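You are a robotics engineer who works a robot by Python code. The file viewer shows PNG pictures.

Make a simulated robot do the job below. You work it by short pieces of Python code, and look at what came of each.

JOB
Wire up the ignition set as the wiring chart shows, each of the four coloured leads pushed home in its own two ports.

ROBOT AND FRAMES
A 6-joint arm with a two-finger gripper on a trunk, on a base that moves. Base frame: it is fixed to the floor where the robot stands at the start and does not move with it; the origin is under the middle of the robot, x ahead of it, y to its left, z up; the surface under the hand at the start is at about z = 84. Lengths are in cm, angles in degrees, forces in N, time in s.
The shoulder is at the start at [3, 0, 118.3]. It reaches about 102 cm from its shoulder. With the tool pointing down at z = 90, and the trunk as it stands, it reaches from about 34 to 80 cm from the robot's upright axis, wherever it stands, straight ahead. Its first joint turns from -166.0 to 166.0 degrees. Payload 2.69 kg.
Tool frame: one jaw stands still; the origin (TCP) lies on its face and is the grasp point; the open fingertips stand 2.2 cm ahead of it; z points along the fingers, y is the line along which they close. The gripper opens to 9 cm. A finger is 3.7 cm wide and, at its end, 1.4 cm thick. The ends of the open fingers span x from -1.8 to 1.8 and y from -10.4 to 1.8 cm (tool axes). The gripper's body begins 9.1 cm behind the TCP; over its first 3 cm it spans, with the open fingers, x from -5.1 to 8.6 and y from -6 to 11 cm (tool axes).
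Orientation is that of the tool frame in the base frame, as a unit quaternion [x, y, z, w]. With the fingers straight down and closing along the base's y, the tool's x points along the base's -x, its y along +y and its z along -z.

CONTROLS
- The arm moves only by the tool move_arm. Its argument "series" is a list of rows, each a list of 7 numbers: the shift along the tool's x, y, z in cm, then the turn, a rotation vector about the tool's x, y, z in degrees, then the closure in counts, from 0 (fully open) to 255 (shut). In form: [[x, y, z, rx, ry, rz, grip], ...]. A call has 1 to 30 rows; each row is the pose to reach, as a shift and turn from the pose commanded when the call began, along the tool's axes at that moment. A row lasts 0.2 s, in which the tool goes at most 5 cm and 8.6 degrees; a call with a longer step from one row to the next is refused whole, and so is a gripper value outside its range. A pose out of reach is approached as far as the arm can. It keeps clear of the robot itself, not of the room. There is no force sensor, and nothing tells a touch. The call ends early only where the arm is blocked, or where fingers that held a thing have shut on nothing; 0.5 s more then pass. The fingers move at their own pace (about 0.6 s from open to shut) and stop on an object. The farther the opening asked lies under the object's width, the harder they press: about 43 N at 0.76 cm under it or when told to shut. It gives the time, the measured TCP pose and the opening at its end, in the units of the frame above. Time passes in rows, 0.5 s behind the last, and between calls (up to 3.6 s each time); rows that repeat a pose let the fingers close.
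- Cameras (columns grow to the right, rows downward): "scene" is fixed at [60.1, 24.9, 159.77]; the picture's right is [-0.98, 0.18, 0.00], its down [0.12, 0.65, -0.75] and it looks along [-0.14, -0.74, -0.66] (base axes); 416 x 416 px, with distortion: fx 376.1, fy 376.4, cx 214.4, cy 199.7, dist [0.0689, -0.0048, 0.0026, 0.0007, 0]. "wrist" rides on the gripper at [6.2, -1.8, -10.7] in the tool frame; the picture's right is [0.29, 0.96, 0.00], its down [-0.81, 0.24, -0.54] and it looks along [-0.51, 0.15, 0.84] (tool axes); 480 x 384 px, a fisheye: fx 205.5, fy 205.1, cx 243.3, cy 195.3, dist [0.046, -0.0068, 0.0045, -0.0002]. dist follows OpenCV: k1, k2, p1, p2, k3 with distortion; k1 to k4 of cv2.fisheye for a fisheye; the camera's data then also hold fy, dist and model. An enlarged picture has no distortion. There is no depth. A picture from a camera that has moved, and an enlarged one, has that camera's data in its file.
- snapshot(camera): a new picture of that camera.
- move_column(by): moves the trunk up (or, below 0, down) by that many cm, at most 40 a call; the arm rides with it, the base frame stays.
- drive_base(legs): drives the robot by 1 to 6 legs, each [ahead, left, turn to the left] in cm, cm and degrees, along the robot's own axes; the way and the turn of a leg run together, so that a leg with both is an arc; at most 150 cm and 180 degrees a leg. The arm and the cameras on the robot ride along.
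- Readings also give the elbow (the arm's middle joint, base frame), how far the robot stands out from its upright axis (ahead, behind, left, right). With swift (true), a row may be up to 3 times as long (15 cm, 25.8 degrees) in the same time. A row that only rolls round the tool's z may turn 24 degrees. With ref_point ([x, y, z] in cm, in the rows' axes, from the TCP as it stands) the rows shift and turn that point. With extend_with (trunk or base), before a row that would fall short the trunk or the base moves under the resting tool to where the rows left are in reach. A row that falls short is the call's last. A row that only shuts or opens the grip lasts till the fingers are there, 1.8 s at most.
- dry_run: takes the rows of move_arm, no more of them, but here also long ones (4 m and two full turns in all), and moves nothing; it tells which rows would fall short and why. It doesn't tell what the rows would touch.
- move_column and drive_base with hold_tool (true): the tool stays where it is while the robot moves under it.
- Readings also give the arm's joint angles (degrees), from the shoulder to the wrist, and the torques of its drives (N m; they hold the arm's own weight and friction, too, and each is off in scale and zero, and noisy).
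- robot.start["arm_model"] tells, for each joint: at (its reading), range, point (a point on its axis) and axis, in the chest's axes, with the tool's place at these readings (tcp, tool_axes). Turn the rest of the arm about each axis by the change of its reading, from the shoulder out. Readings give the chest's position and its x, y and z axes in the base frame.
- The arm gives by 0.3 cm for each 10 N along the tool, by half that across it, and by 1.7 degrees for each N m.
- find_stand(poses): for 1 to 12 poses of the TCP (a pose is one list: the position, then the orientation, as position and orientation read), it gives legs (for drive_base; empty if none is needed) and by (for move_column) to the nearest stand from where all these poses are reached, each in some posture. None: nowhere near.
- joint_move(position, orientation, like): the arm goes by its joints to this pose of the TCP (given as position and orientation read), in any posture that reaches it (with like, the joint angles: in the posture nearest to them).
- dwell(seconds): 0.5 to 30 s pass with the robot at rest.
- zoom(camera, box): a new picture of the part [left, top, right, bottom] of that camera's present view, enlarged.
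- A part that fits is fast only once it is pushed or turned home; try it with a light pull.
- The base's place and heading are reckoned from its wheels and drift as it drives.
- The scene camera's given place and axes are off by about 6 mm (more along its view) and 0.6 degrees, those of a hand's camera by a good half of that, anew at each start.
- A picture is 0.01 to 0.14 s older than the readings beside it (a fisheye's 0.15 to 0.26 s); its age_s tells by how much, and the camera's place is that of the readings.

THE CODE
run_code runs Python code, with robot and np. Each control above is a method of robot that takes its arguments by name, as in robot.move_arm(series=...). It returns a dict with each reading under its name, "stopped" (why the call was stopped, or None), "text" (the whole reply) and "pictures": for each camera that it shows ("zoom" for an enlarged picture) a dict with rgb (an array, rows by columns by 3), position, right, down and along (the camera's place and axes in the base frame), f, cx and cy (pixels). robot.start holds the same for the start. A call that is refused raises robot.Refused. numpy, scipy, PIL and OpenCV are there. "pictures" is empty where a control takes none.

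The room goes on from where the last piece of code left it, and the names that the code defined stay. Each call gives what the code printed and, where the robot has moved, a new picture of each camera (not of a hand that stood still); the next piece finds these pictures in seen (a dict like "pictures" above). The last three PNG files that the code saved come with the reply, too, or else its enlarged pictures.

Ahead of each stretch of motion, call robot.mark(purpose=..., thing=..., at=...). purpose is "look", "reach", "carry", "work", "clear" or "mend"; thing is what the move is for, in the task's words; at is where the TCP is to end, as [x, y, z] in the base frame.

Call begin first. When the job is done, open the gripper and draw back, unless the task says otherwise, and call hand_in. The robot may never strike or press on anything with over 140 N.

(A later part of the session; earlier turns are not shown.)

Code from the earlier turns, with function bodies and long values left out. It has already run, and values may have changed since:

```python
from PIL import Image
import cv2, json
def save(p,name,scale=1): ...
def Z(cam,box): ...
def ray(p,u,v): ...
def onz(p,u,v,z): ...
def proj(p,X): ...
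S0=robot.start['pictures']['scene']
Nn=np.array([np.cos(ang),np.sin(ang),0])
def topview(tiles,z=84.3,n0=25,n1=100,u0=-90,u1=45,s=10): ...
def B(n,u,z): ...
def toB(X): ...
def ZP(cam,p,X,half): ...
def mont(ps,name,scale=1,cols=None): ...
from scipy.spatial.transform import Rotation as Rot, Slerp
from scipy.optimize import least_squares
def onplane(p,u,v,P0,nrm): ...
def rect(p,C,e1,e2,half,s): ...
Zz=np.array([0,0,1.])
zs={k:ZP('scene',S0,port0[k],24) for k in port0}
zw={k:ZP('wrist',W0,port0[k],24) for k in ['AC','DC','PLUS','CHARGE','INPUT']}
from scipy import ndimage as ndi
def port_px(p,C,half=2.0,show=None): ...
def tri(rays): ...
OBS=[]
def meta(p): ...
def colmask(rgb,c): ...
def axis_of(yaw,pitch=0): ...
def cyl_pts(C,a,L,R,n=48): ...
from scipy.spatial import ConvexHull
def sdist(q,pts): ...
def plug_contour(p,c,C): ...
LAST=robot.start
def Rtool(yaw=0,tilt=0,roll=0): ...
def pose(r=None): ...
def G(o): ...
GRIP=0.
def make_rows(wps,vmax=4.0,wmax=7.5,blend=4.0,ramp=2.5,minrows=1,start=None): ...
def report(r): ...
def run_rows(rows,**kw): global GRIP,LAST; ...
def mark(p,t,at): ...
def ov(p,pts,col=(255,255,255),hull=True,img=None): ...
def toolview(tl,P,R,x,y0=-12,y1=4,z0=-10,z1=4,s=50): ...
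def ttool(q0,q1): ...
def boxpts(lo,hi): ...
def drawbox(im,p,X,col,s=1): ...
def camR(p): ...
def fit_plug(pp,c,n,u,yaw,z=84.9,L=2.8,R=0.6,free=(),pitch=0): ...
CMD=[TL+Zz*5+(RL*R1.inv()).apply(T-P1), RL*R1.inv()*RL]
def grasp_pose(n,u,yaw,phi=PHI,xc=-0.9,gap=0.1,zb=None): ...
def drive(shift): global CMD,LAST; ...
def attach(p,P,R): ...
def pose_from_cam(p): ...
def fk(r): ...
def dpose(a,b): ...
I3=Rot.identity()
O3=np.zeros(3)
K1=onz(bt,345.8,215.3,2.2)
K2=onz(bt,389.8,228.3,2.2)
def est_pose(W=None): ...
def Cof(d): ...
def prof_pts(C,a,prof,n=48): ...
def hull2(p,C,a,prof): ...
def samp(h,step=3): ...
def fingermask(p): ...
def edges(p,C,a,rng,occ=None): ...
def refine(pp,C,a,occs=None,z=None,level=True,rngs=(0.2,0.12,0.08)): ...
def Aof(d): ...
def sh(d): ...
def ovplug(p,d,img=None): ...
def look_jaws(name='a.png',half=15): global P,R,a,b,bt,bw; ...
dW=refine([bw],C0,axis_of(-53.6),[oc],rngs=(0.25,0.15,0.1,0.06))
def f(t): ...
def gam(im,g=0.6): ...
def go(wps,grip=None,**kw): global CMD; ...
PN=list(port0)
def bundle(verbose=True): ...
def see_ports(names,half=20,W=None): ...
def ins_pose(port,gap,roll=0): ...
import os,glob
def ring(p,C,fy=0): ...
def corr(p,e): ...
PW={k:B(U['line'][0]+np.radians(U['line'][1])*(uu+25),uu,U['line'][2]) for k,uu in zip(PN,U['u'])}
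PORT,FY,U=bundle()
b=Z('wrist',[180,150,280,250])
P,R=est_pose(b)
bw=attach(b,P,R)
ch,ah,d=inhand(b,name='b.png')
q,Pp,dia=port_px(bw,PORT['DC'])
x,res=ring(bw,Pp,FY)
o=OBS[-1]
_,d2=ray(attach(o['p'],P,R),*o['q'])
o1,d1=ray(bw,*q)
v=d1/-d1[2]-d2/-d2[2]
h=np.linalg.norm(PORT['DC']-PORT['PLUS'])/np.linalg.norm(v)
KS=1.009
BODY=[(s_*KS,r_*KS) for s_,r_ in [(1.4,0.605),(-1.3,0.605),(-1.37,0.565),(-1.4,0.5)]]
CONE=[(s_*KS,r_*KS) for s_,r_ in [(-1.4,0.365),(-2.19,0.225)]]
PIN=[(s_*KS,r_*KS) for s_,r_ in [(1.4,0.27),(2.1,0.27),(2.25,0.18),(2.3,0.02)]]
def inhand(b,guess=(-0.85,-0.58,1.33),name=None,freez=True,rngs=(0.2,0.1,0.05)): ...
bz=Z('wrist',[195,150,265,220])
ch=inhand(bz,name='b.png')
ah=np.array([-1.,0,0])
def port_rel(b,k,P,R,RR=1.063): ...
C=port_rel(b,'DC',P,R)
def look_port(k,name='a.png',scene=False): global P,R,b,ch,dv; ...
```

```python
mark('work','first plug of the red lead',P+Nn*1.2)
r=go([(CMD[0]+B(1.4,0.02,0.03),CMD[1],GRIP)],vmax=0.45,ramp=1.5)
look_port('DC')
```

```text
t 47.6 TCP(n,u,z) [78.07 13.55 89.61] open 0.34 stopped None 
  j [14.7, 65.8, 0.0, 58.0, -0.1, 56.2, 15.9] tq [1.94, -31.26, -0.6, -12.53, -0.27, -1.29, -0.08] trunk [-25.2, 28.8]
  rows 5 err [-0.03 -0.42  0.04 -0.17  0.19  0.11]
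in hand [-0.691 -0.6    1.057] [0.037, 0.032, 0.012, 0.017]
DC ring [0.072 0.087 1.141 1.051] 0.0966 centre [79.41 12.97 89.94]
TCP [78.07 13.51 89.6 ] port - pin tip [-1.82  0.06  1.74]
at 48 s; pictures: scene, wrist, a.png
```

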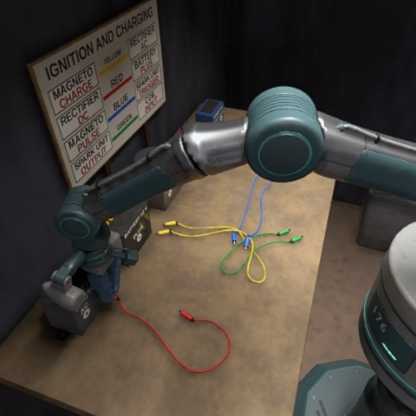

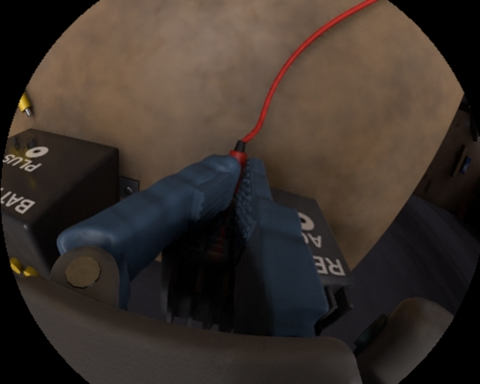

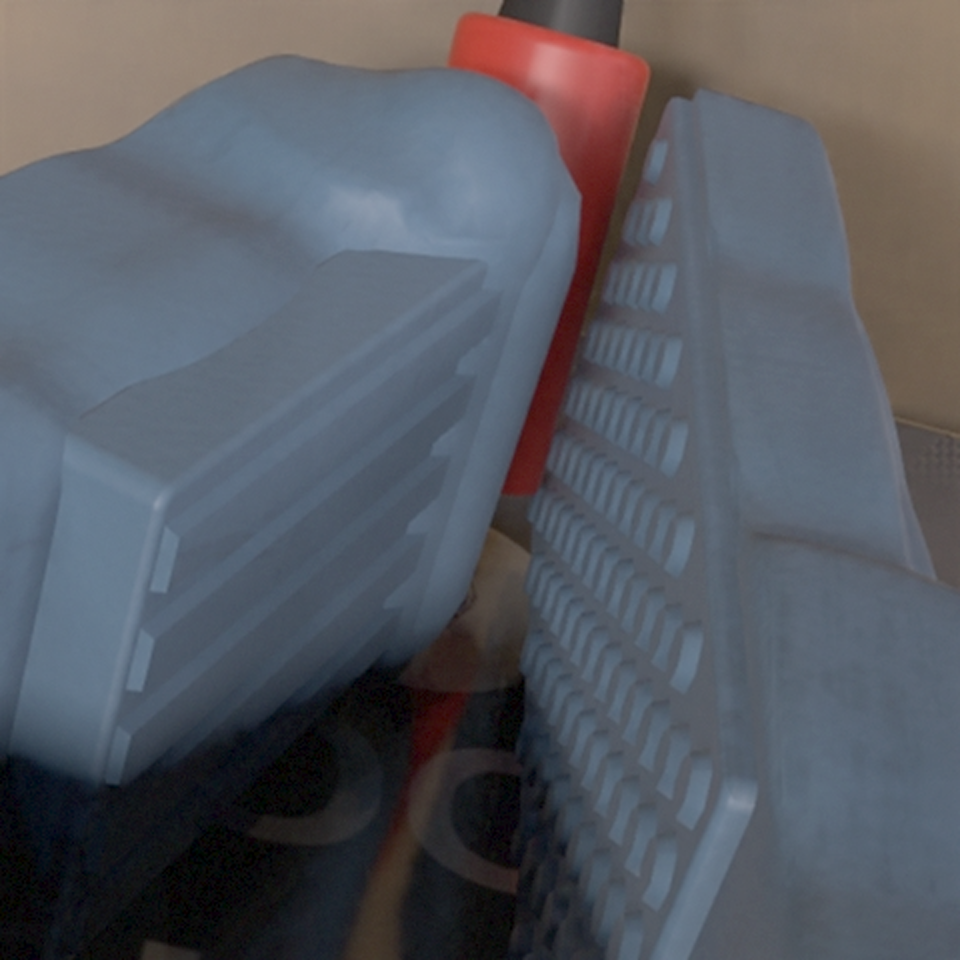

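```python
b=Z('wrist',[190,125,285,220]);P,R=est_pose(b);bw=attach(b,P,R)
a=ZP('scene',S0,PW['DC']-Nn*2.5-Zz*0.5,20);b2=Z('wrist',[210,180,250,220])
mont([gam(a['rgb']),gam(b['rgb'])],'a.png',2);mont([gam(b2['rgb'],0.45)],'b.png',2)
```

```text
at 48 s; pictures: a.png, b.png
```

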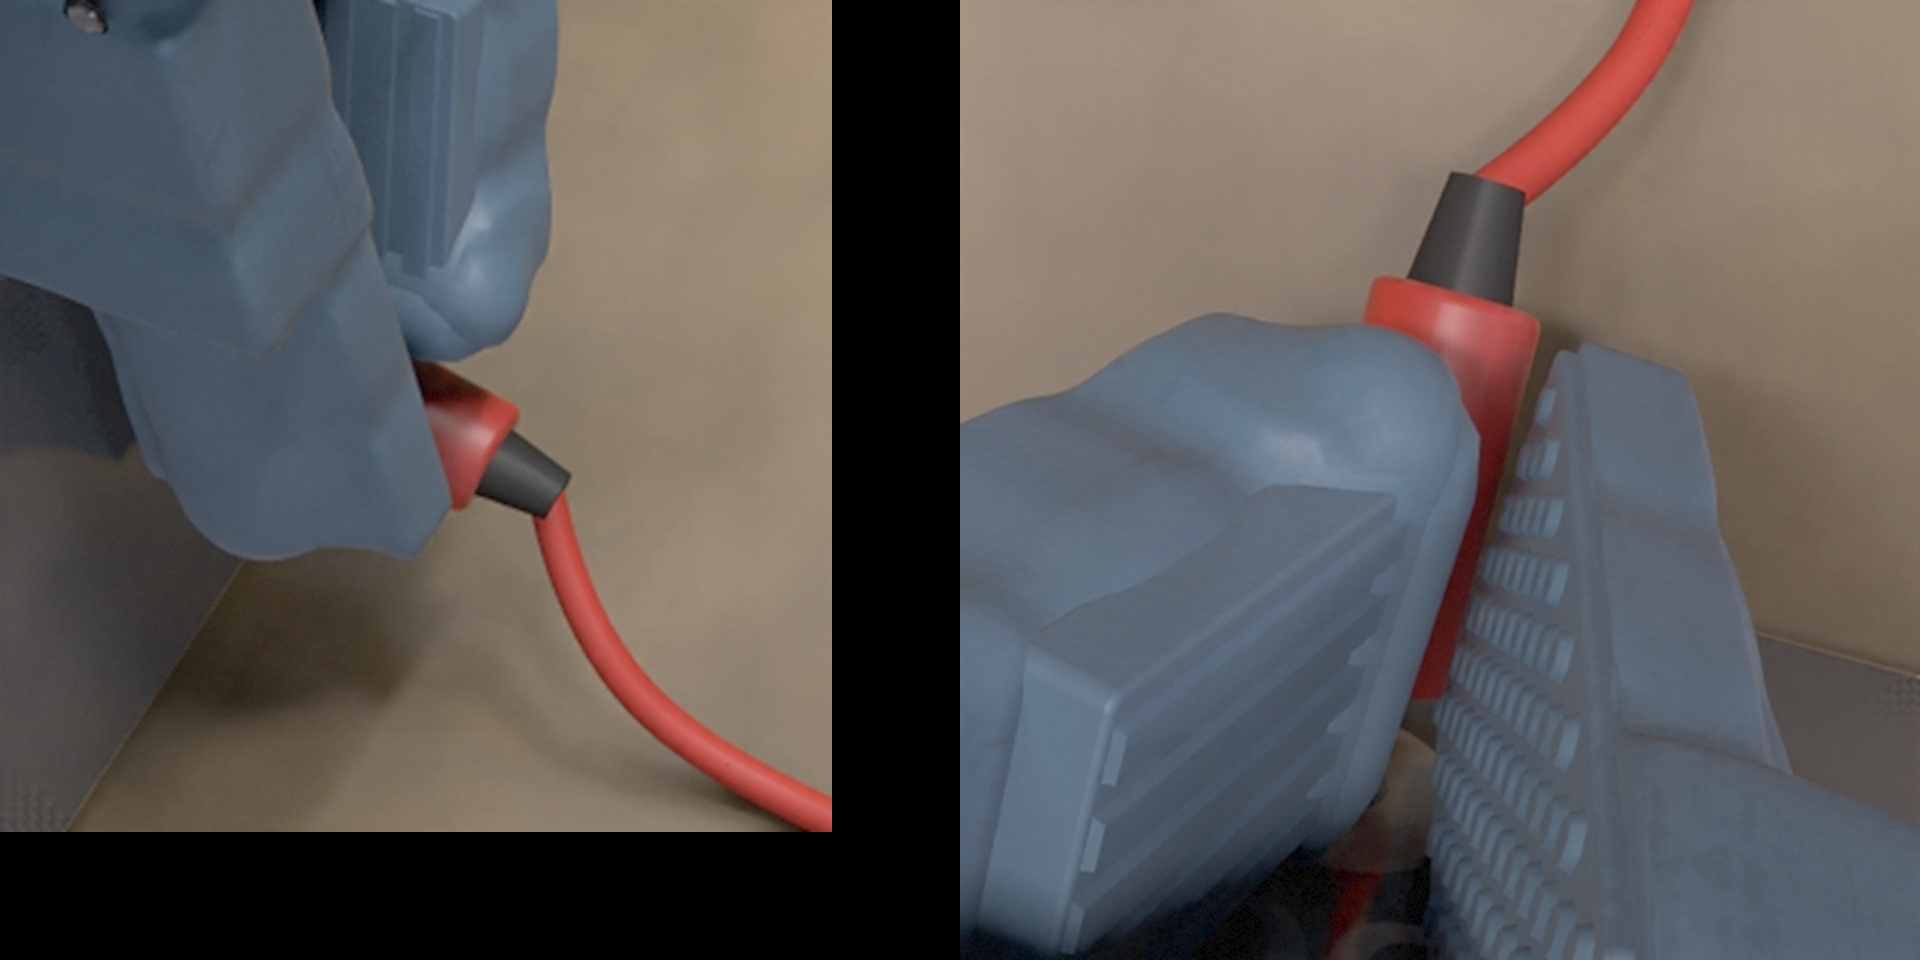

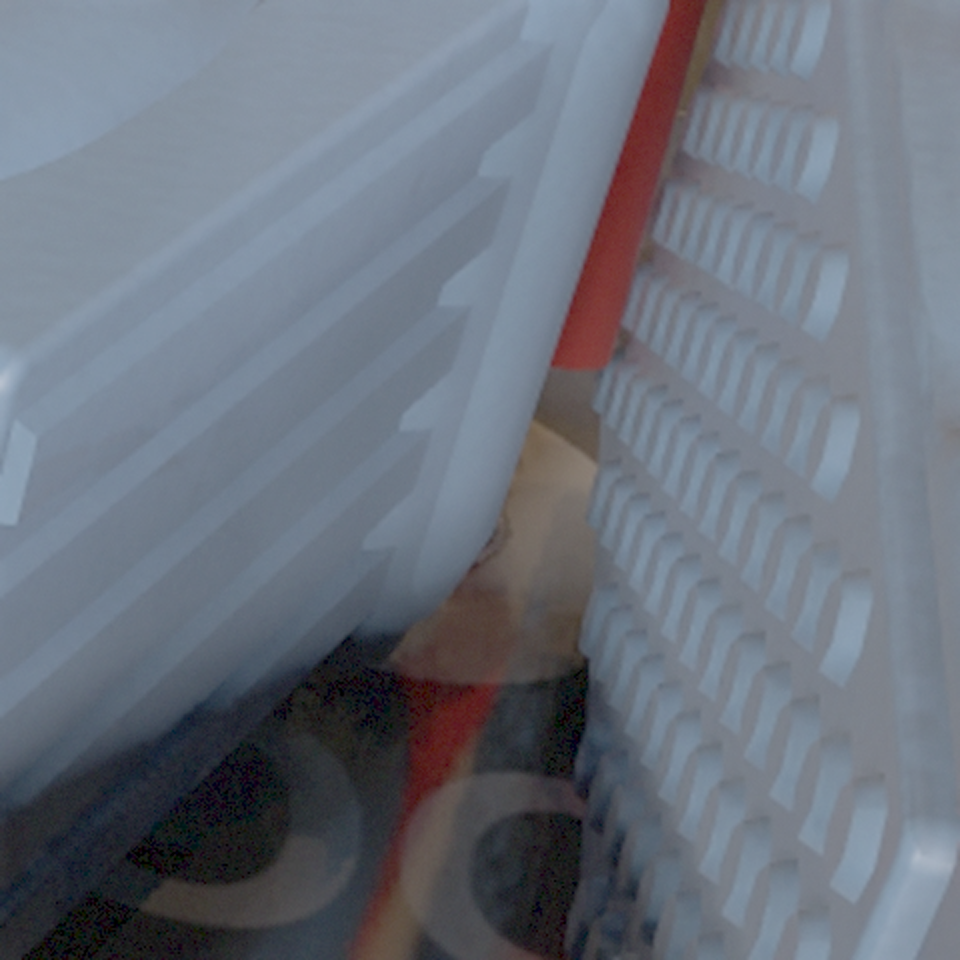

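```python
# tie the scene picture to the tool by the fixed jaw's corner
def tie(a,P,R,px):
    a=corr(a,U['sc']);o,d=ray(a,*px);K=P+R.apply(K1);q=dict(a);q['position']=a['position']+(K-(o+d*((K-o)@d)));return q
at=tie(a,P,R,(450/2,509/2));print(toB(at['position']-corr(a,U['sc'])['position']),proj(at,P+R.apply(K2))*2)
Xe,e=tri([ray(bw,264,91),ray(at,557/2,496/2)]);print('cone end in tool',R.inv().apply(Xe-P),e)
a0=axis_of(0,14)
def redonly(p):
    m=colmask(p['rgb'],'R').astype(np.uint8);return ((fingermask(p)>0)|(cv2.dilate(m,np.ones((41,41),np.uint8))==0)).astype(np.uint8)
d=refine([bw,at],Xe+a0*2.2,a0,[redonly(b),redonly(a)],level=False,rngs=(0.15,0.1,0.06));print(sh(d))
print('pin tip',toB(Cof(d)+2.32*Aof(d)),'in tool',R.inv().apply(Cof(d)-P),R.inv().apply(Cof(d)+2.32*Aof(d)-P),'TCP',toB(P))
b2w=attach(b2,P,R)
pts=np.array([[535,421],[570,440],[597,463],[585,655],[545,675],[500,682],[440,681],[390,664]])/2
def fr(x):
    Q=np.array([toB(onplane(b2w,u,v,B(x[0],0,0),Nn)) for u,v in pts]);return np.hypot(Q[:,1]-x[1],Q[:,2]-x[2])-1.063
s=least_squares(fr,[80.2,12.9,88.3]);print('ring',s.x,s.fun.round(3))
mont([gam(ovplug(at,d)),gam(ovplug(bw,d))],'a.png',2);print(LAST['text'])
```

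```text
[0.36886006 0.0975981  0.13653897] [[415.01851289 561.6605851 ]]
cone end in tool [ 2.12352572 -0.66787136  2.901391  ] [0.02, 0.02]
{'n': 77.977, 'u': 12.865, 'z': 87.51, 'yaw': 0.607, 'pitch': 22.629, 'res': 0.003, 'N': 78.0}
pin tip [80.1181307  12.8877747  88.40279257] in tool [ 0.08429544 -0.64451571  2.09325607] [-2.05359533 -0.61216807  1.19282468] TCP [78.0722214  13.51378493 89.60162558]
ring [80.12699862 12.85683254 88.15231665] [-0.01   0.01   0.002 -0.027  0.01   0.018  0.025 -0.03 ]
clock: 47.6
position: [74.24, -27.69, 89.61]
orientation: [0.264, 0.965, -0.001, -0.002]
opening: 0.34
joint angles: [14.7, 65.8, 0.0, 58.0, -0.1, 56.2, 15.9]
joint torques: [1.94, -31.26, -0.6, -12.53, -0.27, -1.29, -0.08]
elbow: [41.73, -18.99, 131.31]
joints allow a turn about the tool's z of: [150.0, -180.0]
trunk travel left (down, up): [-25.2, 28.8]
robot x, y, heading: [1.37, -8.81, -0.1]
stands out: [83.7, 27.0, 27.0, 27.0]
chest position: [1.62, -9.28, 118.28]
chest axes: [[1.0, -0.002, -0.0036], [0.002, 1.0, 0.0006], [0.0036, -0.0006, 1.0]]
at 48 s; pictures: a.png
```

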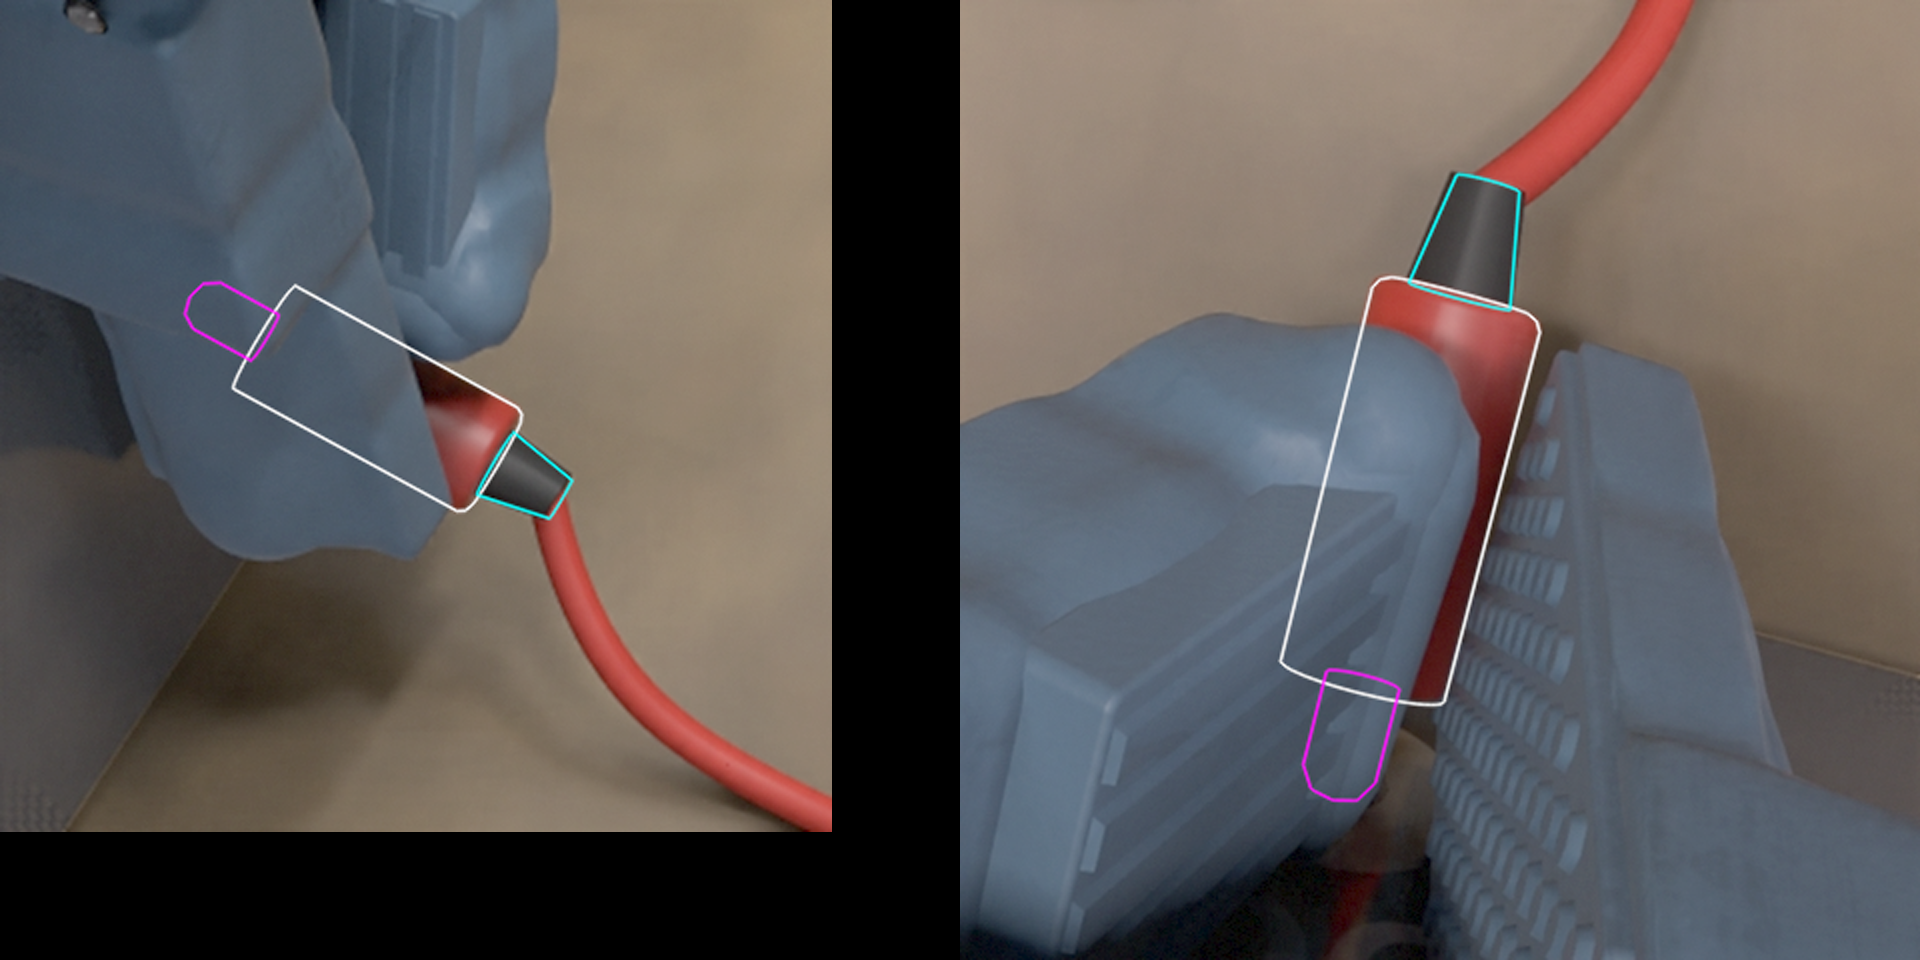

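```python
print(os.getcwd());print(sorted(os.listdir('.'))[-30:])
for dd in [x for x in os.listdir('.') if os.path.isdir(x)]: print(dd,sorted(os.listdir(dd))[-45:])
```

```text
/workdir/runs/start0
['.link', '.mark', '.new', '.shown', 'a.png', 'b.png', 'c.png', 'g.png', 'now.json', 'pics', 'printed.txt', 'top.png', 'w.png']
.link ['in6', 'in7', 'in8', 'in9', 'out', 'out0', 'out1', 'out10', 'out11', 'out12', 'out13', 'out14', 'out15', 'out16', 'out17', 'out18', 'out19', 'out2', 'out20', 'out21', 'out22', 'out23', 'out24', 'out25', 'out26', 'out27', 'out28', 'out29', 'out3', 'out30', 'out31', 'out32', 'out33', 'out34', 'out35', 'out36', 'out37', 'out4', 'out5', 'out6', 'out7', 'out8', 'out9', 'pid', 'up']
.shown ['020_0.png', '021_0.jpg', '021_0.png', '022_0.jpg', '022_0.png', '024_0.jpg', '024_0.png', '025_0.jpg', '025_0.png', '026_0.jpg', '026_0.png', '027_0.jpg', '027_0.png', '028_0.jpg', '028_0.png', '028_1.jpg', '028_1.png', '029_0.jpg', '029_0.png', '031_0.jpg', '031_0.png', '031_1.jpg', '031_1.png', '031_2.jpg', '031_2.png', '031_3.jpg', '031_3.png', '031_4.jpg', '031_4.png', '031_5.jpg', '031_5.png', '032_0.jpg', '032_0.png', '033_0.jpg', '033_0.png', '034_0.jpg', '034_0.png', '035_0.jpg', '035_0.png', '036_0.jpg', '036_0.png', '036_1.jpg', '036_1.png', '037_0.jpg', '037_0.png']
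pics ['135_scene.png', '135_wrist.json', '135_wrist.png', '136_zoom.json', '136_zoom.png', '137_zoom.json', '137_zoom.png', '138_zoom.json', '138_zoom.png', '139_zoom.json', '139_zoom.png', '140_zoom.json', '140_zoom.png', '141_zoom.json', '141_zoom.png', '143_scene.json', '143_scene.png', '143_wrist.json', '143_wrist.png', '144_zoom.json', '144_zoom.png', '145_zoom.json', '145_zoom.png', '146_zoom.json', '146_zoom.png', '147_zoom.json', '147_zoom.png', '149_zoom.json', '149_zoom.png', '150_scene.json', '150_scene.png', '150_wrist.json', '150_wrist.png', '152_zoom.json', '152_zoom.png', '153_scene.json', '153_scene.png', '153_wrist.json', '153_wrist.png', '154_zoom.json', '154_zoom.png', '155_zoom.json', '155_zoom.png', '156_zoom.json', '156_zoom.png']
at 48 s; pictures: none, as the robot has not moved
```

```python
def load(n):
    p=json.load(open(f'pics/{n}.json'));p={k:(np.array(v) if isinstance(v,list) else v) for k,v in p.items()};p['rgb']=np.array(Image.open(f'pics/{n}.png').convert('RGB'));return p
pp=load('149_zoom');print(meta(pp))
def crop(p,box,s,lo=None,hi=None,g=0.7):
    im=np.asarray(p['rgb'])[box[1]:box[3],box[0]:box[2]].astype(np.float32)
    im=cv2.resize(im,None,fx=s,fy=s,interpolation=cv2.INTER_CUBIC)
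    lo=np.percentile(im,0.5) if lo is None else lo;hi=np.percentile(im,99.7) if hi is None else hi
    return (255*np.clip((im-lo)/(hi-lo),0,1)**g).astype(np.uint8)
mont([crop(pp,(90,290,280,480),5),crop(pp,(150,335,230,415),11)],'a.png')
print([f for f in sorted(os.listdir('pics')) if f.endswith('wrist.png')])
```

```text
{'position': array([ 66.86, -25.61, 100.27]), 'right': array([ 0.2386,  0.9711, -0.0031]), 'down': array([ 0.8209, -0.2   ,  0.5349]), 'along': array([ 0.5189, -0.1302, -0.8449]), 'f': 1122.3, 'cx': 302.1, 'cy': 256.1, 'age_s': 0.183}
['000_wrist.png', '001_wrist.png', '075_wrist.png', '076_wrist.png', '086_wrist.png', '093_wrist.png', '101_wrist.png', '104_wrist.png', '105_wrist.png', '113_wrist.png', '117_wrist.png', '121_wrist.png', '135_wrist.png', '143_wrist.png', '150_wrist.png', '153_wrist.png']
at 48 s; pictures: a.png
```

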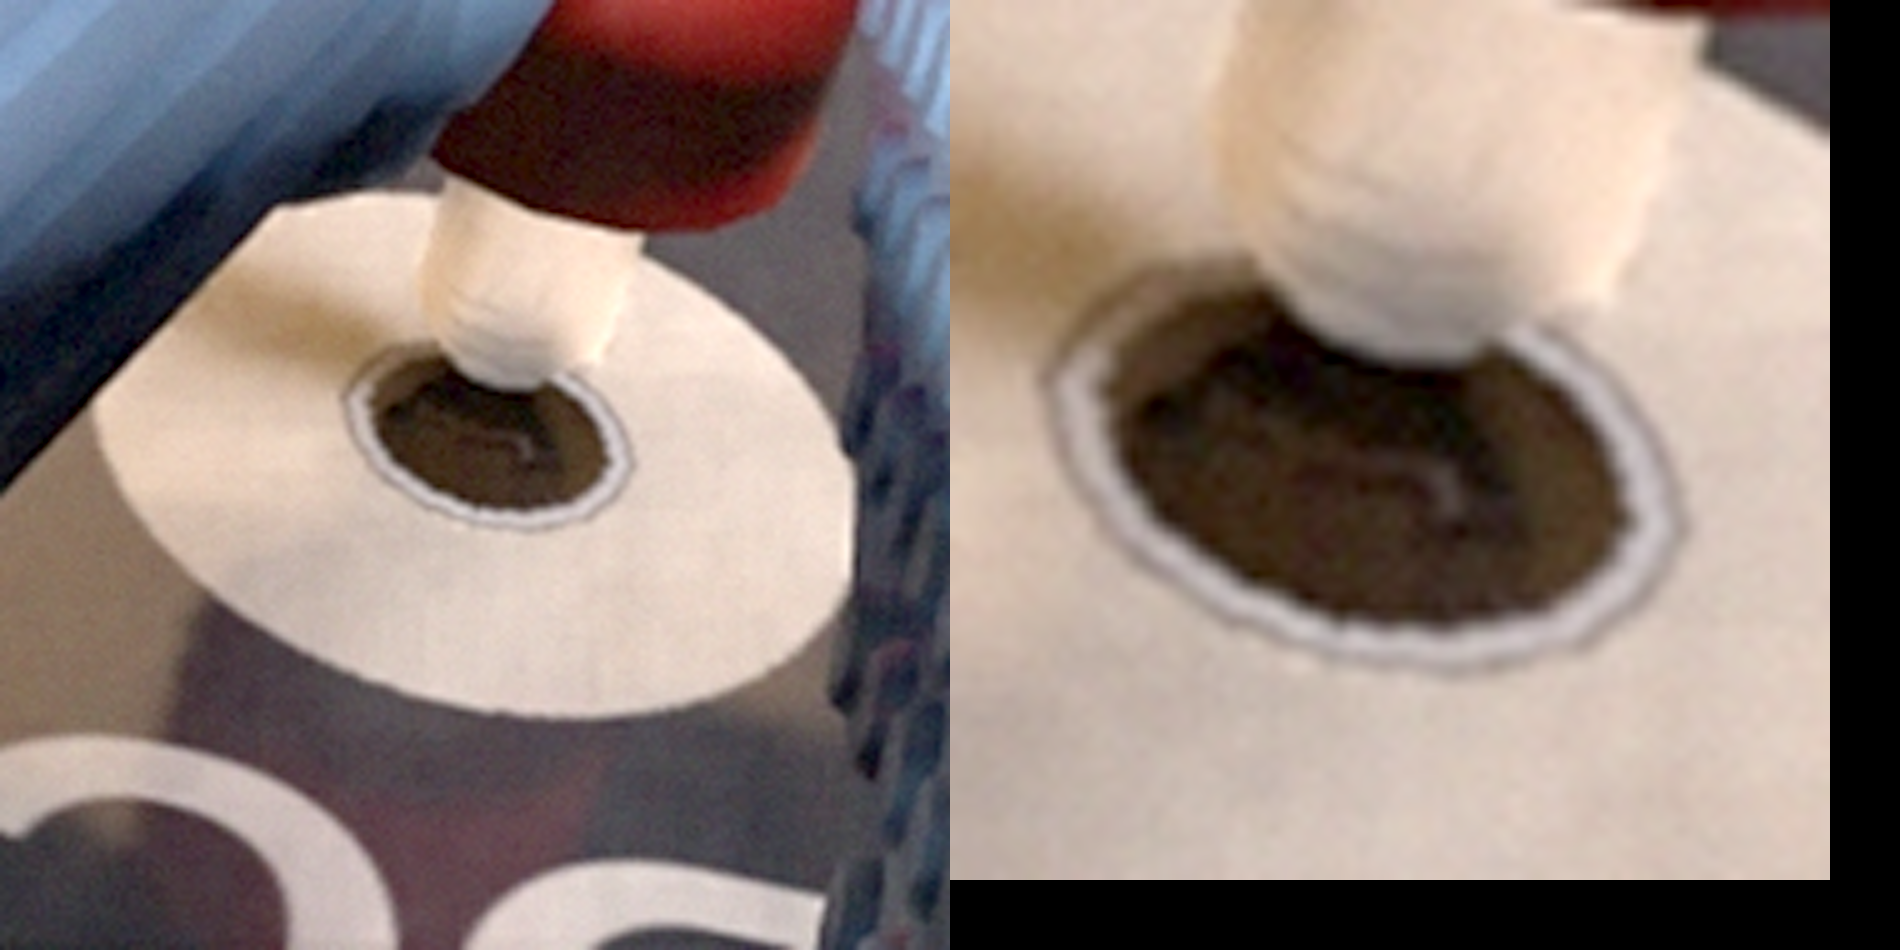

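```python
mark('mend','first plug of the red lead',P+B(-4,0,-1.6))
r=go([(CMD[0]+B(-4,0,-1.6),CMD[1],GRIP)],vmax=1.5)
look_jaws(half=28)
```

```text
t 48.5 TCP(n,u,z) [75.82 13.59 88.78] open 0.39 stopped stopped in row 3: the held thing left the tool; the commanded pose is now the measured one 
  j [14.1, 63.0, 0.0, 65.7, -0.2, 51.1, 16.5] tq [0.76, -29.65, 0.08, -10.93, 0.07, -0.03, 0.05] trunk [-25.2, 28.8]
  rows 5 err [ 1.72 -0.38  0.81  0.    0.    0.22]
clock: 48.5
position: [72.32, -26.52, 88.78]
orientation: [0.263, 0.965, 0.0, 0.0]
opening: 0.39
joint angles: [14.1, 63.0, 0.0, 65.7, -0.2, 51.1, 16.5]
joint torques: [0.76, -29.65, 0.08, -10.93, 0.07, -0.03, 0.05]
elbow: [41.18, -18.61, 133.16]
joints allow a turn about the tool's z of: [150.0, -190.0]
trunk travel left (down, up): [-25.2, 28.8]
robot x, y, heading: [1.38, -8.81, -0.1]
stands out: [81.7, 27.0, 27.0, 27.0]
chest position: [1.83, -9.37, 118.24]
chest axes: [[1.0, -0.002, -0.0041], [0.0021, 1.0, 0.0009], [0.0041, -0.0009, 1.0]]
stopped in row 3: the held thing left the tool; the commanded pose is now the measured one
at 48 s; pictures: scene, wrist, a.png
```

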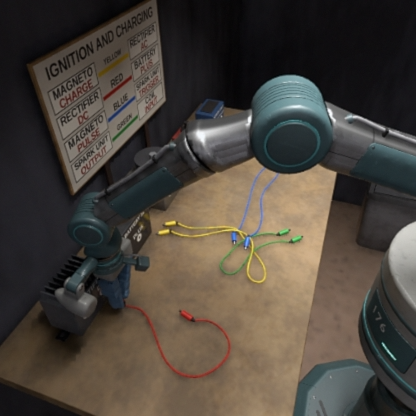

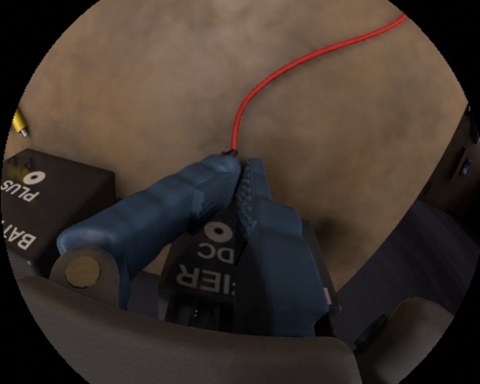

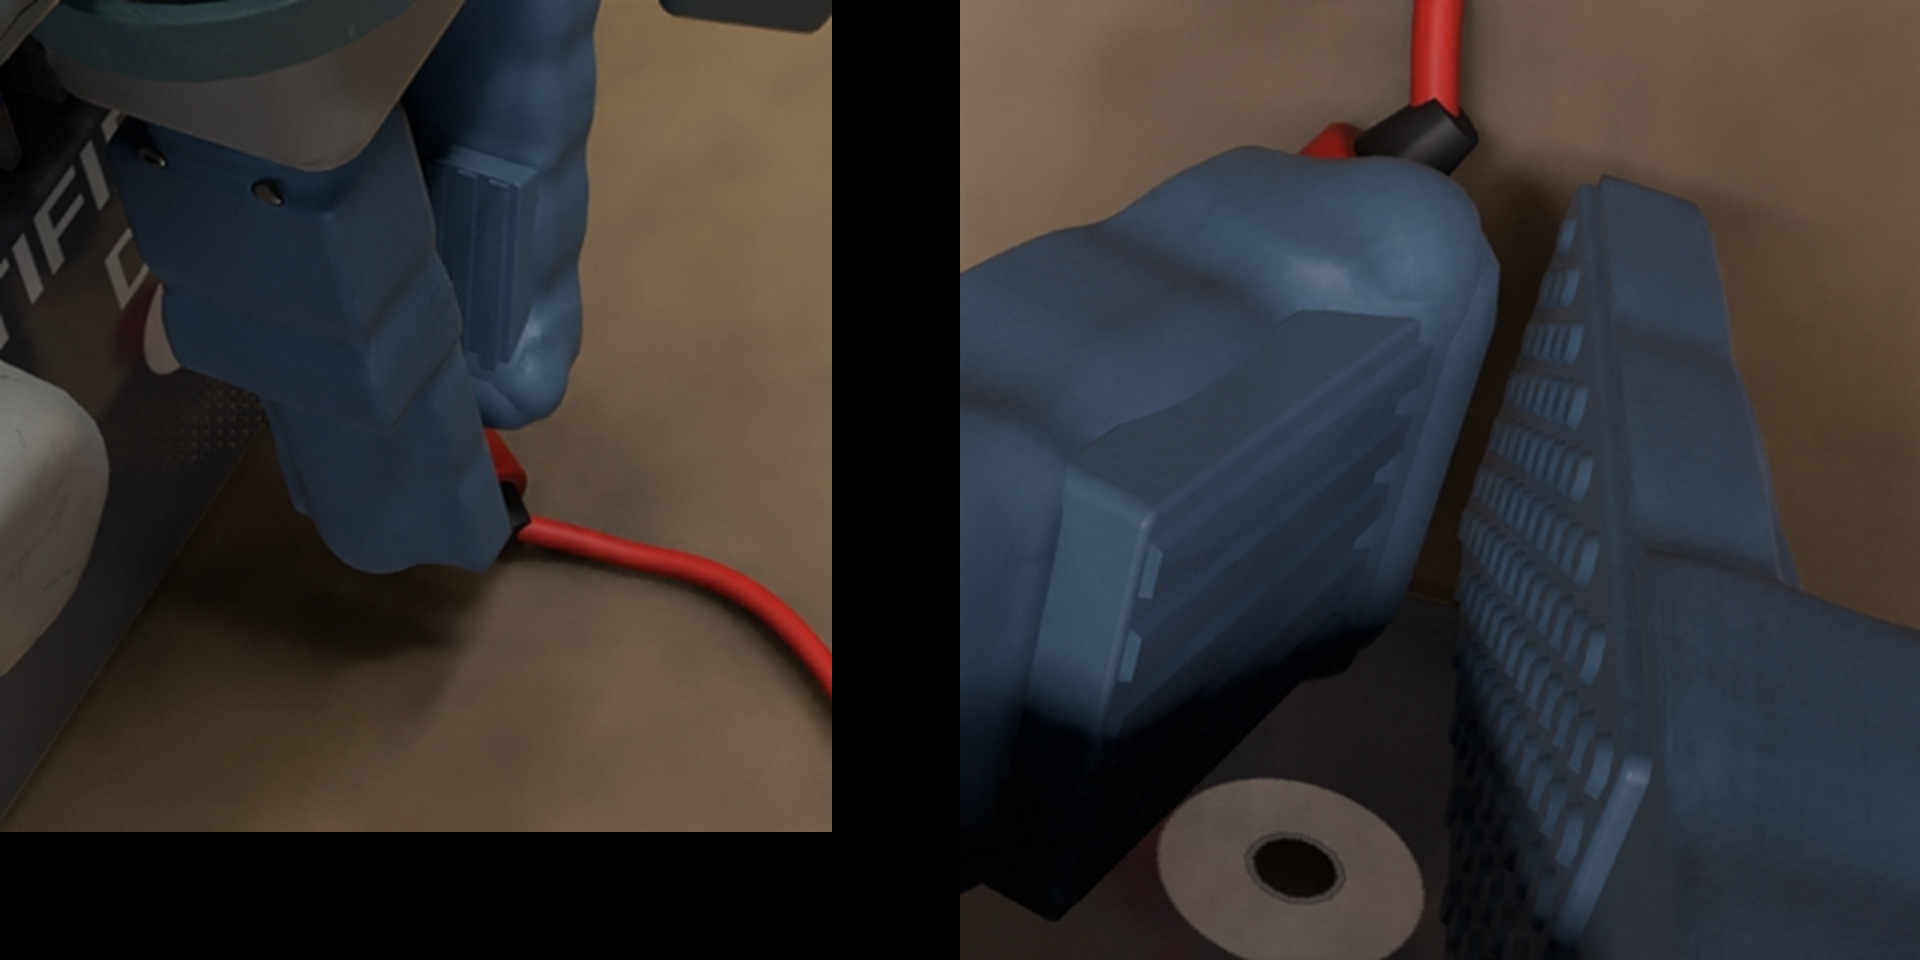

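```python
CMD=[P.copy(),R]
at=tie(a,P,R,(508/2,535/2))
Xe,e=tri([ray(bw,248,61),ray(at,520/2,527/2)]);print(toB(Xe),e)
Xe=onz(bw,248,61,84.55);Xb=onz(bw,(1385-960)/2,168/2,84.55);Xs=onz(bw,(1347-960)/2,122/2,84.55)
print(toB(Xe),toB(Xb-Xe),toB(Xs-Xe))
e1=onz(at,494/2,430/2,84.55)-onz(at,526/2,474/2,84.55);yaw=np.degrees(np.arctan2(*toB(e1)[[1,0]]));print('yaw',yaw)
assert -55<yaw<-20
Cp=Xe+axis_of(yaw)*2.2;print(toB(Cp))
def grasp_at(C,yaw,phi=28.5,xc=-0.85,gap=0.1):
    R=Rtool(yaw,0,phi);f=np.radians(phi)
    zc=2.33-(0.6+(0.6+gap)*np.sin(f))/np.cos(f)
    return C-R.apply([xc,-0.585-gap,zc]),R
Tg,Rg=grasp_at(Cp,yaw)
mark('mend','first plug of the red lead',Tg)
r=go([(Tg+Zz*2.3,Rg,G(1.33)),(Tg+Zz*1.1,Rg,G(1.33))],vmax=1.5,blend=0.8)
def look_grasp(c,C,yaw,phi=28.5,name='a.png',z=None,rngs=(0.3,0.2,0.1,0.06)):
    global a,b,P,R,bw,dW,Tg,Rg
    b=Z('wrist',[185,135,285,235]);P,R=est_pose(b);bw=attach(b,P,R)
    dW=refine([bw],C,axis_of(yaw),[fingermask(b)],z=C[2],rngs=rngs)
    if z is None: dW=refine([bw],Cof(dW),Aof(dW),[fingermask(b)],rngs=(0.15,0.1,0.06))
    Tg,Rg=grasp_at(Cof(dW),dW['yaw'],phi);print(sh(dW),'TCP',toB(P).round(2),'to go',dpose((Tg,Rg),(P,R)))
    a=ZP('scene',S0,C,22);mont([gam(a['rgb'],0.75),gam(ovplug(bw,dW))],name,2)
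look_grasp('R',Cp,yaw)
```

```text
[74.91217543 12.8347165  84.97105894] [0.076, 0.076]
[74.98589893 12.84903934 84.55      ] [ 0.55300134 -0.46089166  0.        ] [ 0.25485001 -0.85872838  0.        ]
yaw -31.5710664767822
[76.86028008 11.69721674 84.55      ]
t 50.5 TCP(n,u,z) [76.13 12.1  87.11] open 1.16 stopped None 
  j [22.6, 58.3, 0.0, 85.4, 53.4, 27.5, -7.2] tq [0.7, -27.75, 0.24, -9.54, 0.52, -0.05, -0.06] trunk [-25.2, 28.8]
  rows 9 err [-0.   -0.04  0.02  0.11  0.3  -0.02]
{'n': 76.993, 'u': 11.54, 'z': 84.272, 'yaw': -32.476, 'pitch': 0.0, 'res': 0.001, 'N': 68.0} TCP [76.1  12.13 87.12] to go [ 0.18 -0.14 -1.41 -0.04 -0.29 -0.92]
at 51 s; pictures: scene, wrist, a.png
```

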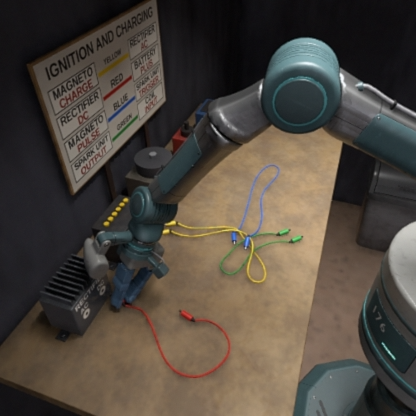

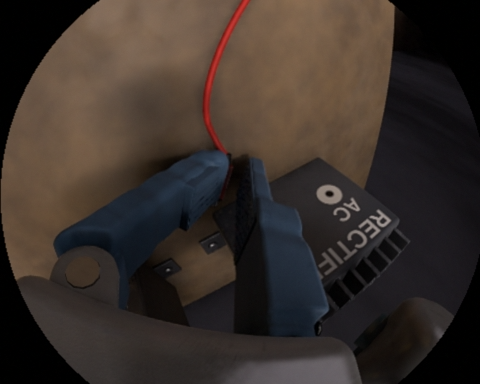

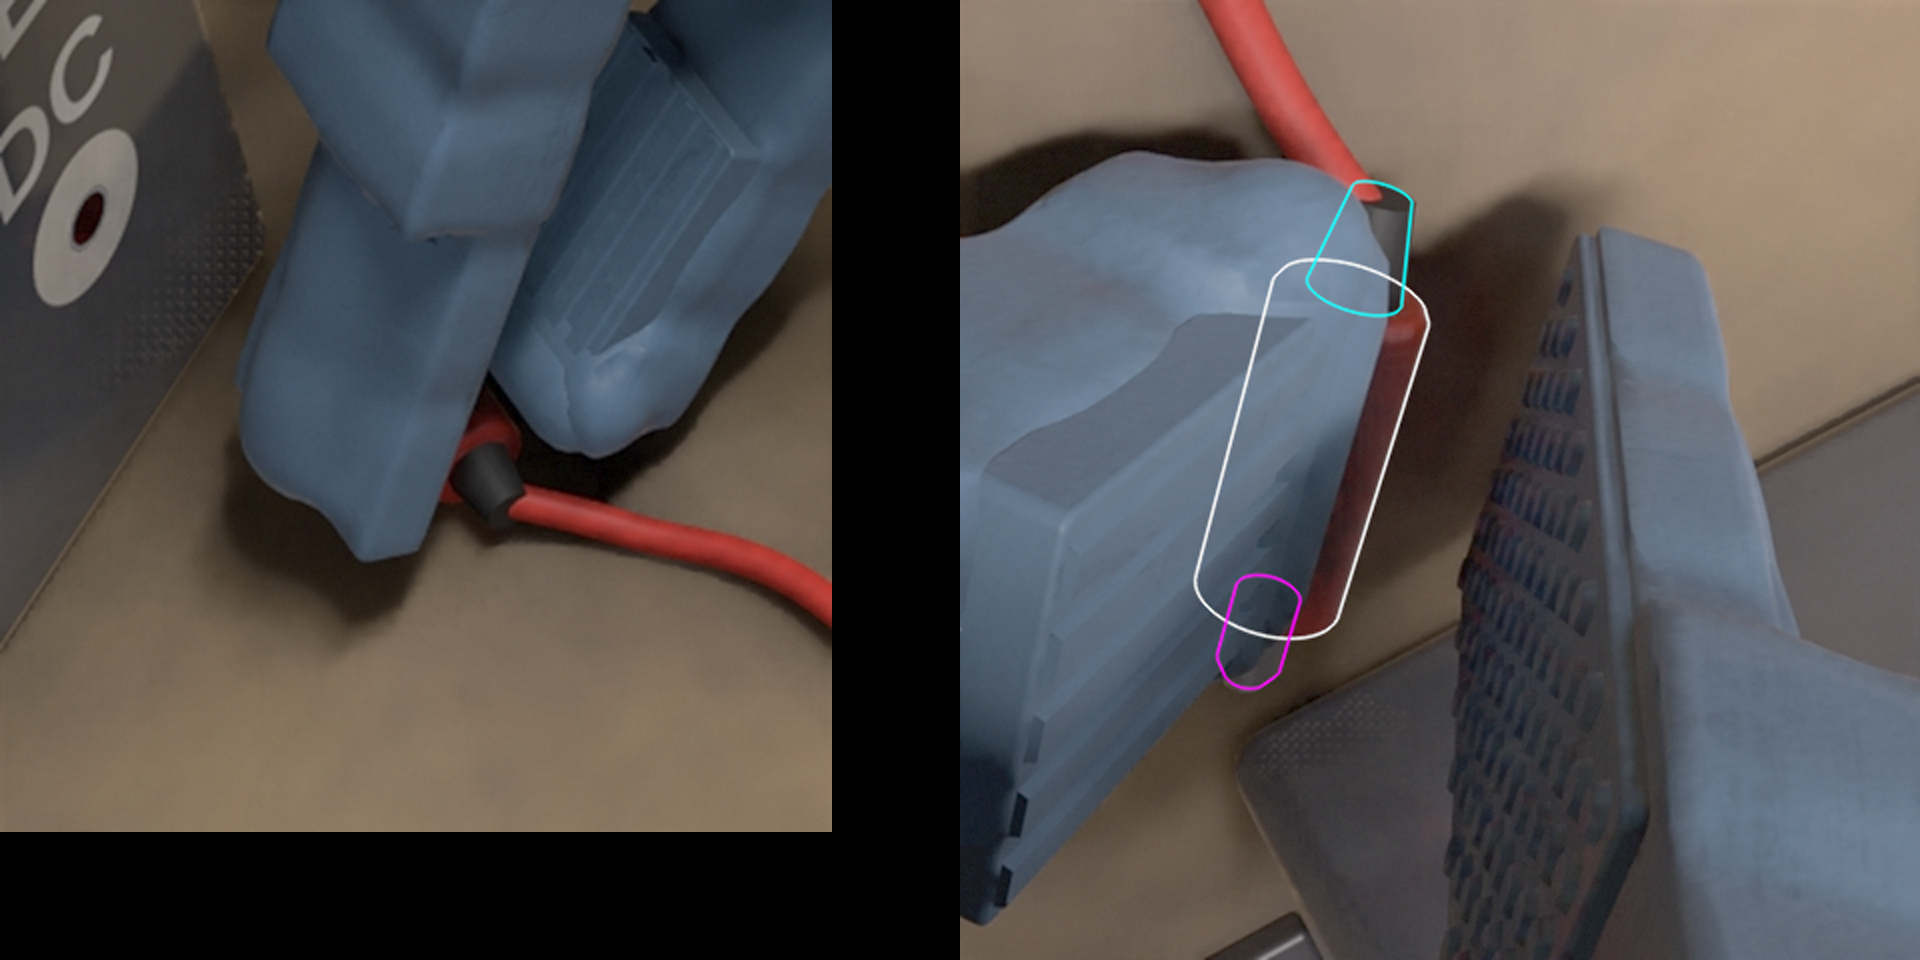

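```python
dW=refine([bw],Cof(dW),Aof(dW),[fingermask(b)],z=84.48,rngs=(0.25,0.15,0.1,0.06))
Tg,Rg=grasp_at(Cof(dW),dW['yaw'],xc=-0.75,gap=0.06);print(sh(dW),dpose((Tg,Rg),(P,R)))
r=go([(CMD[0]+Tg-P-Zz*0.15,Rg*R.inv()*CMD[1],GRIP)],vmax=1.2,grip=G(0.1))
look_jaws(half=22);ch=inhand(b)
```

```text
{'n': 76.79, 'u': 11.505, 'z': 84.48, 'yaw': -32.379, 'pitch': 0.0, 'res': 0.002, 'N': 67.0} [ 0.03 -0.27 -1.2  -0.04 -0.29 -0.82]
t 52.0 TCP(n,u,z) [76.25 11.93 86.1 ] open 0.68 stopped None 
  j [22.6, 59.5, 0.0, 85.2, 55.5, 26.2, -8.9] tq [3.28, -21.82, -0.01, -7.9, 0.06, -0.79, -0.06] trunk [-25.2, 28.8]
  rows 4 err [ 0.08  0.06  0.36  0.   -0.18  0.03]
in hand [-0.884 -0.582  1.421] [0.011, 0.016, 0.009, 0.029]
at 52 s; pictures: scene, wrist, a.png
```

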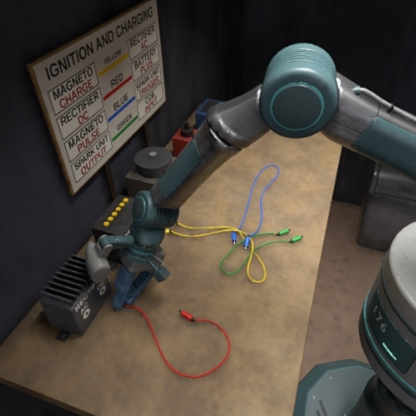

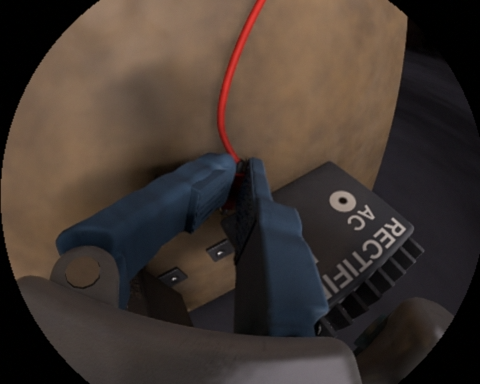

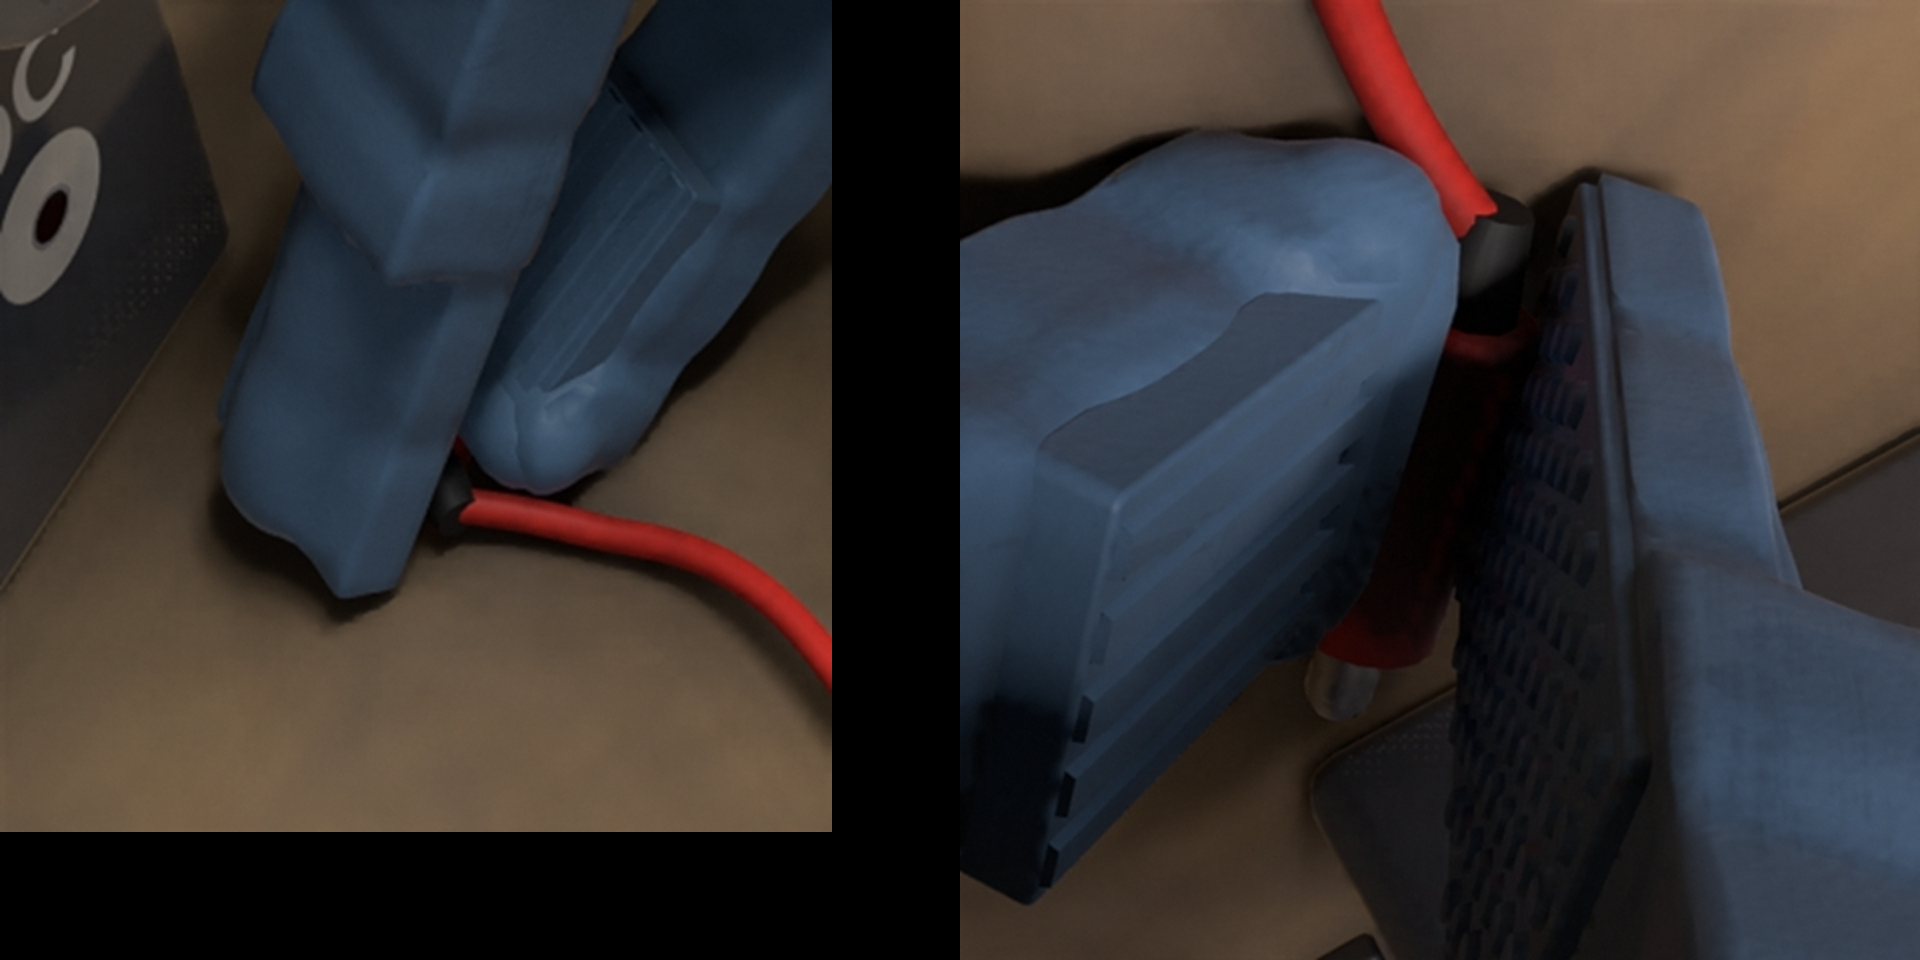

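```python
def port_rel(b,k,P,R,RR=1.051):
    bw=attach(b,P,R);q,Pp,dia=port_px(bw,PORT[k],1.8);e1=-np.cross(Zz,axis_of(FY));o=bw['position'];C=Pp
    for _ in range(2):
        x,res=ring(bw,C,FY);C=C+x[0]*e1-x[1]*Zz;C=o+(C-o)*RR/((x[2]+x[3])/2)
    print(k,'ring',x.round(3),round(res,4),'centre',toB(C).round(2));return C
PORT['DC']=B(80.0,12.86,88.43)
Ti,Ri=ins_pose('DC',0.6)
mark('mend','first plug of the red lead',ins_pose('DC',-0.9)[0])
r=go([(CMD[0]+B(-0.3,0,1.5),CMD[1],GRIP),(Ti-Nn*0.8,Ri,GRIP),(Ti,Ri,GRIP)],vmax=1.8,blend=0.8)
look_port('DC')
```

```text
t 52.8 TCP(n,u,z) [75.85 11.89 87.21] open 0.03 stopped stopped in row 3: the held thing left the tool; the commanded pose is now the measured one 
  j [22.3, 57.8, 0.0, 86.1, 51.4, 26.7, -6.2] tq [0.91, -27.34, 0.3, -9.0, 0.53, -0.04, -0.07] trunk [-25.2, 28.8]
  rows 10 err [ -0.37  -1.56  -2.64  26.4   -8.04 -30.04]
clock: 52.8
position: [71.49, -28.0, 87.21]
orientation: [0.494, 0.837, 0.2, 0.125]
opening: 0.03
joint angles: [22.3, 57.8, 0.0, 86.1, 51.4, 26.7, -6.2]
joint torques: [0.91, -27.34, 0.3, -9.0, 0.53, -0.04, -0.07]
elbow: [38.23, -23.2, 136.48]
joints allow a turn about the tool's z of: [180.0, -160.0]
trunk travel left (down, up): [-25.2, 28.8]
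robot x, y, heading: [1.37, -8.82, -0.1]
stands out: [77.6, 27.0, 27.0, 29.3]
chest position: [1.73, -9.33, 118.3]
chest axes: [[1.0, -0.0022, -0.0035], [0.0022, 1.0, 0.0011], [0.0035, -0.0011, 1.0]]
stopped in row 3: the held thing left the tool; the commanded pose is now the measured one
in hand [-1.472 -0.578  2.093] [0.012, 0.03, 0.023, 0.029]
code7:13: RuntimeWarning: divide by zero encountered in divide
  w=np.clip(((hi-g)/(hi-lo)-0.3)/0.4,0,1)*(r<0.6)
code7:13: RuntimeWarning: invalid value encountered in divide
  w=np.clip(((hi-g)/(hi-lo)-0.3)/0.4,0,1)*(r<0.6)
numpy/_core/fromnumeric.py:3860: RuntimeWarning: Mean of empty slice.
  return _methods._mean(a, axis=axis, dtype=dtype,
numpy/_core/_methods.py:144: RuntimeWarning: invalid value encountered in scalar divide
  ret = ret.dtype.type(ret / rcount)
DC ring [0.   0.   1.05 1.05] nan centre [nan nan nan]
TCP [75.82 11.96 87.19] port - pin tip [nan nan nan]
at 53 s; pictures: scene, wrist, a.png
```

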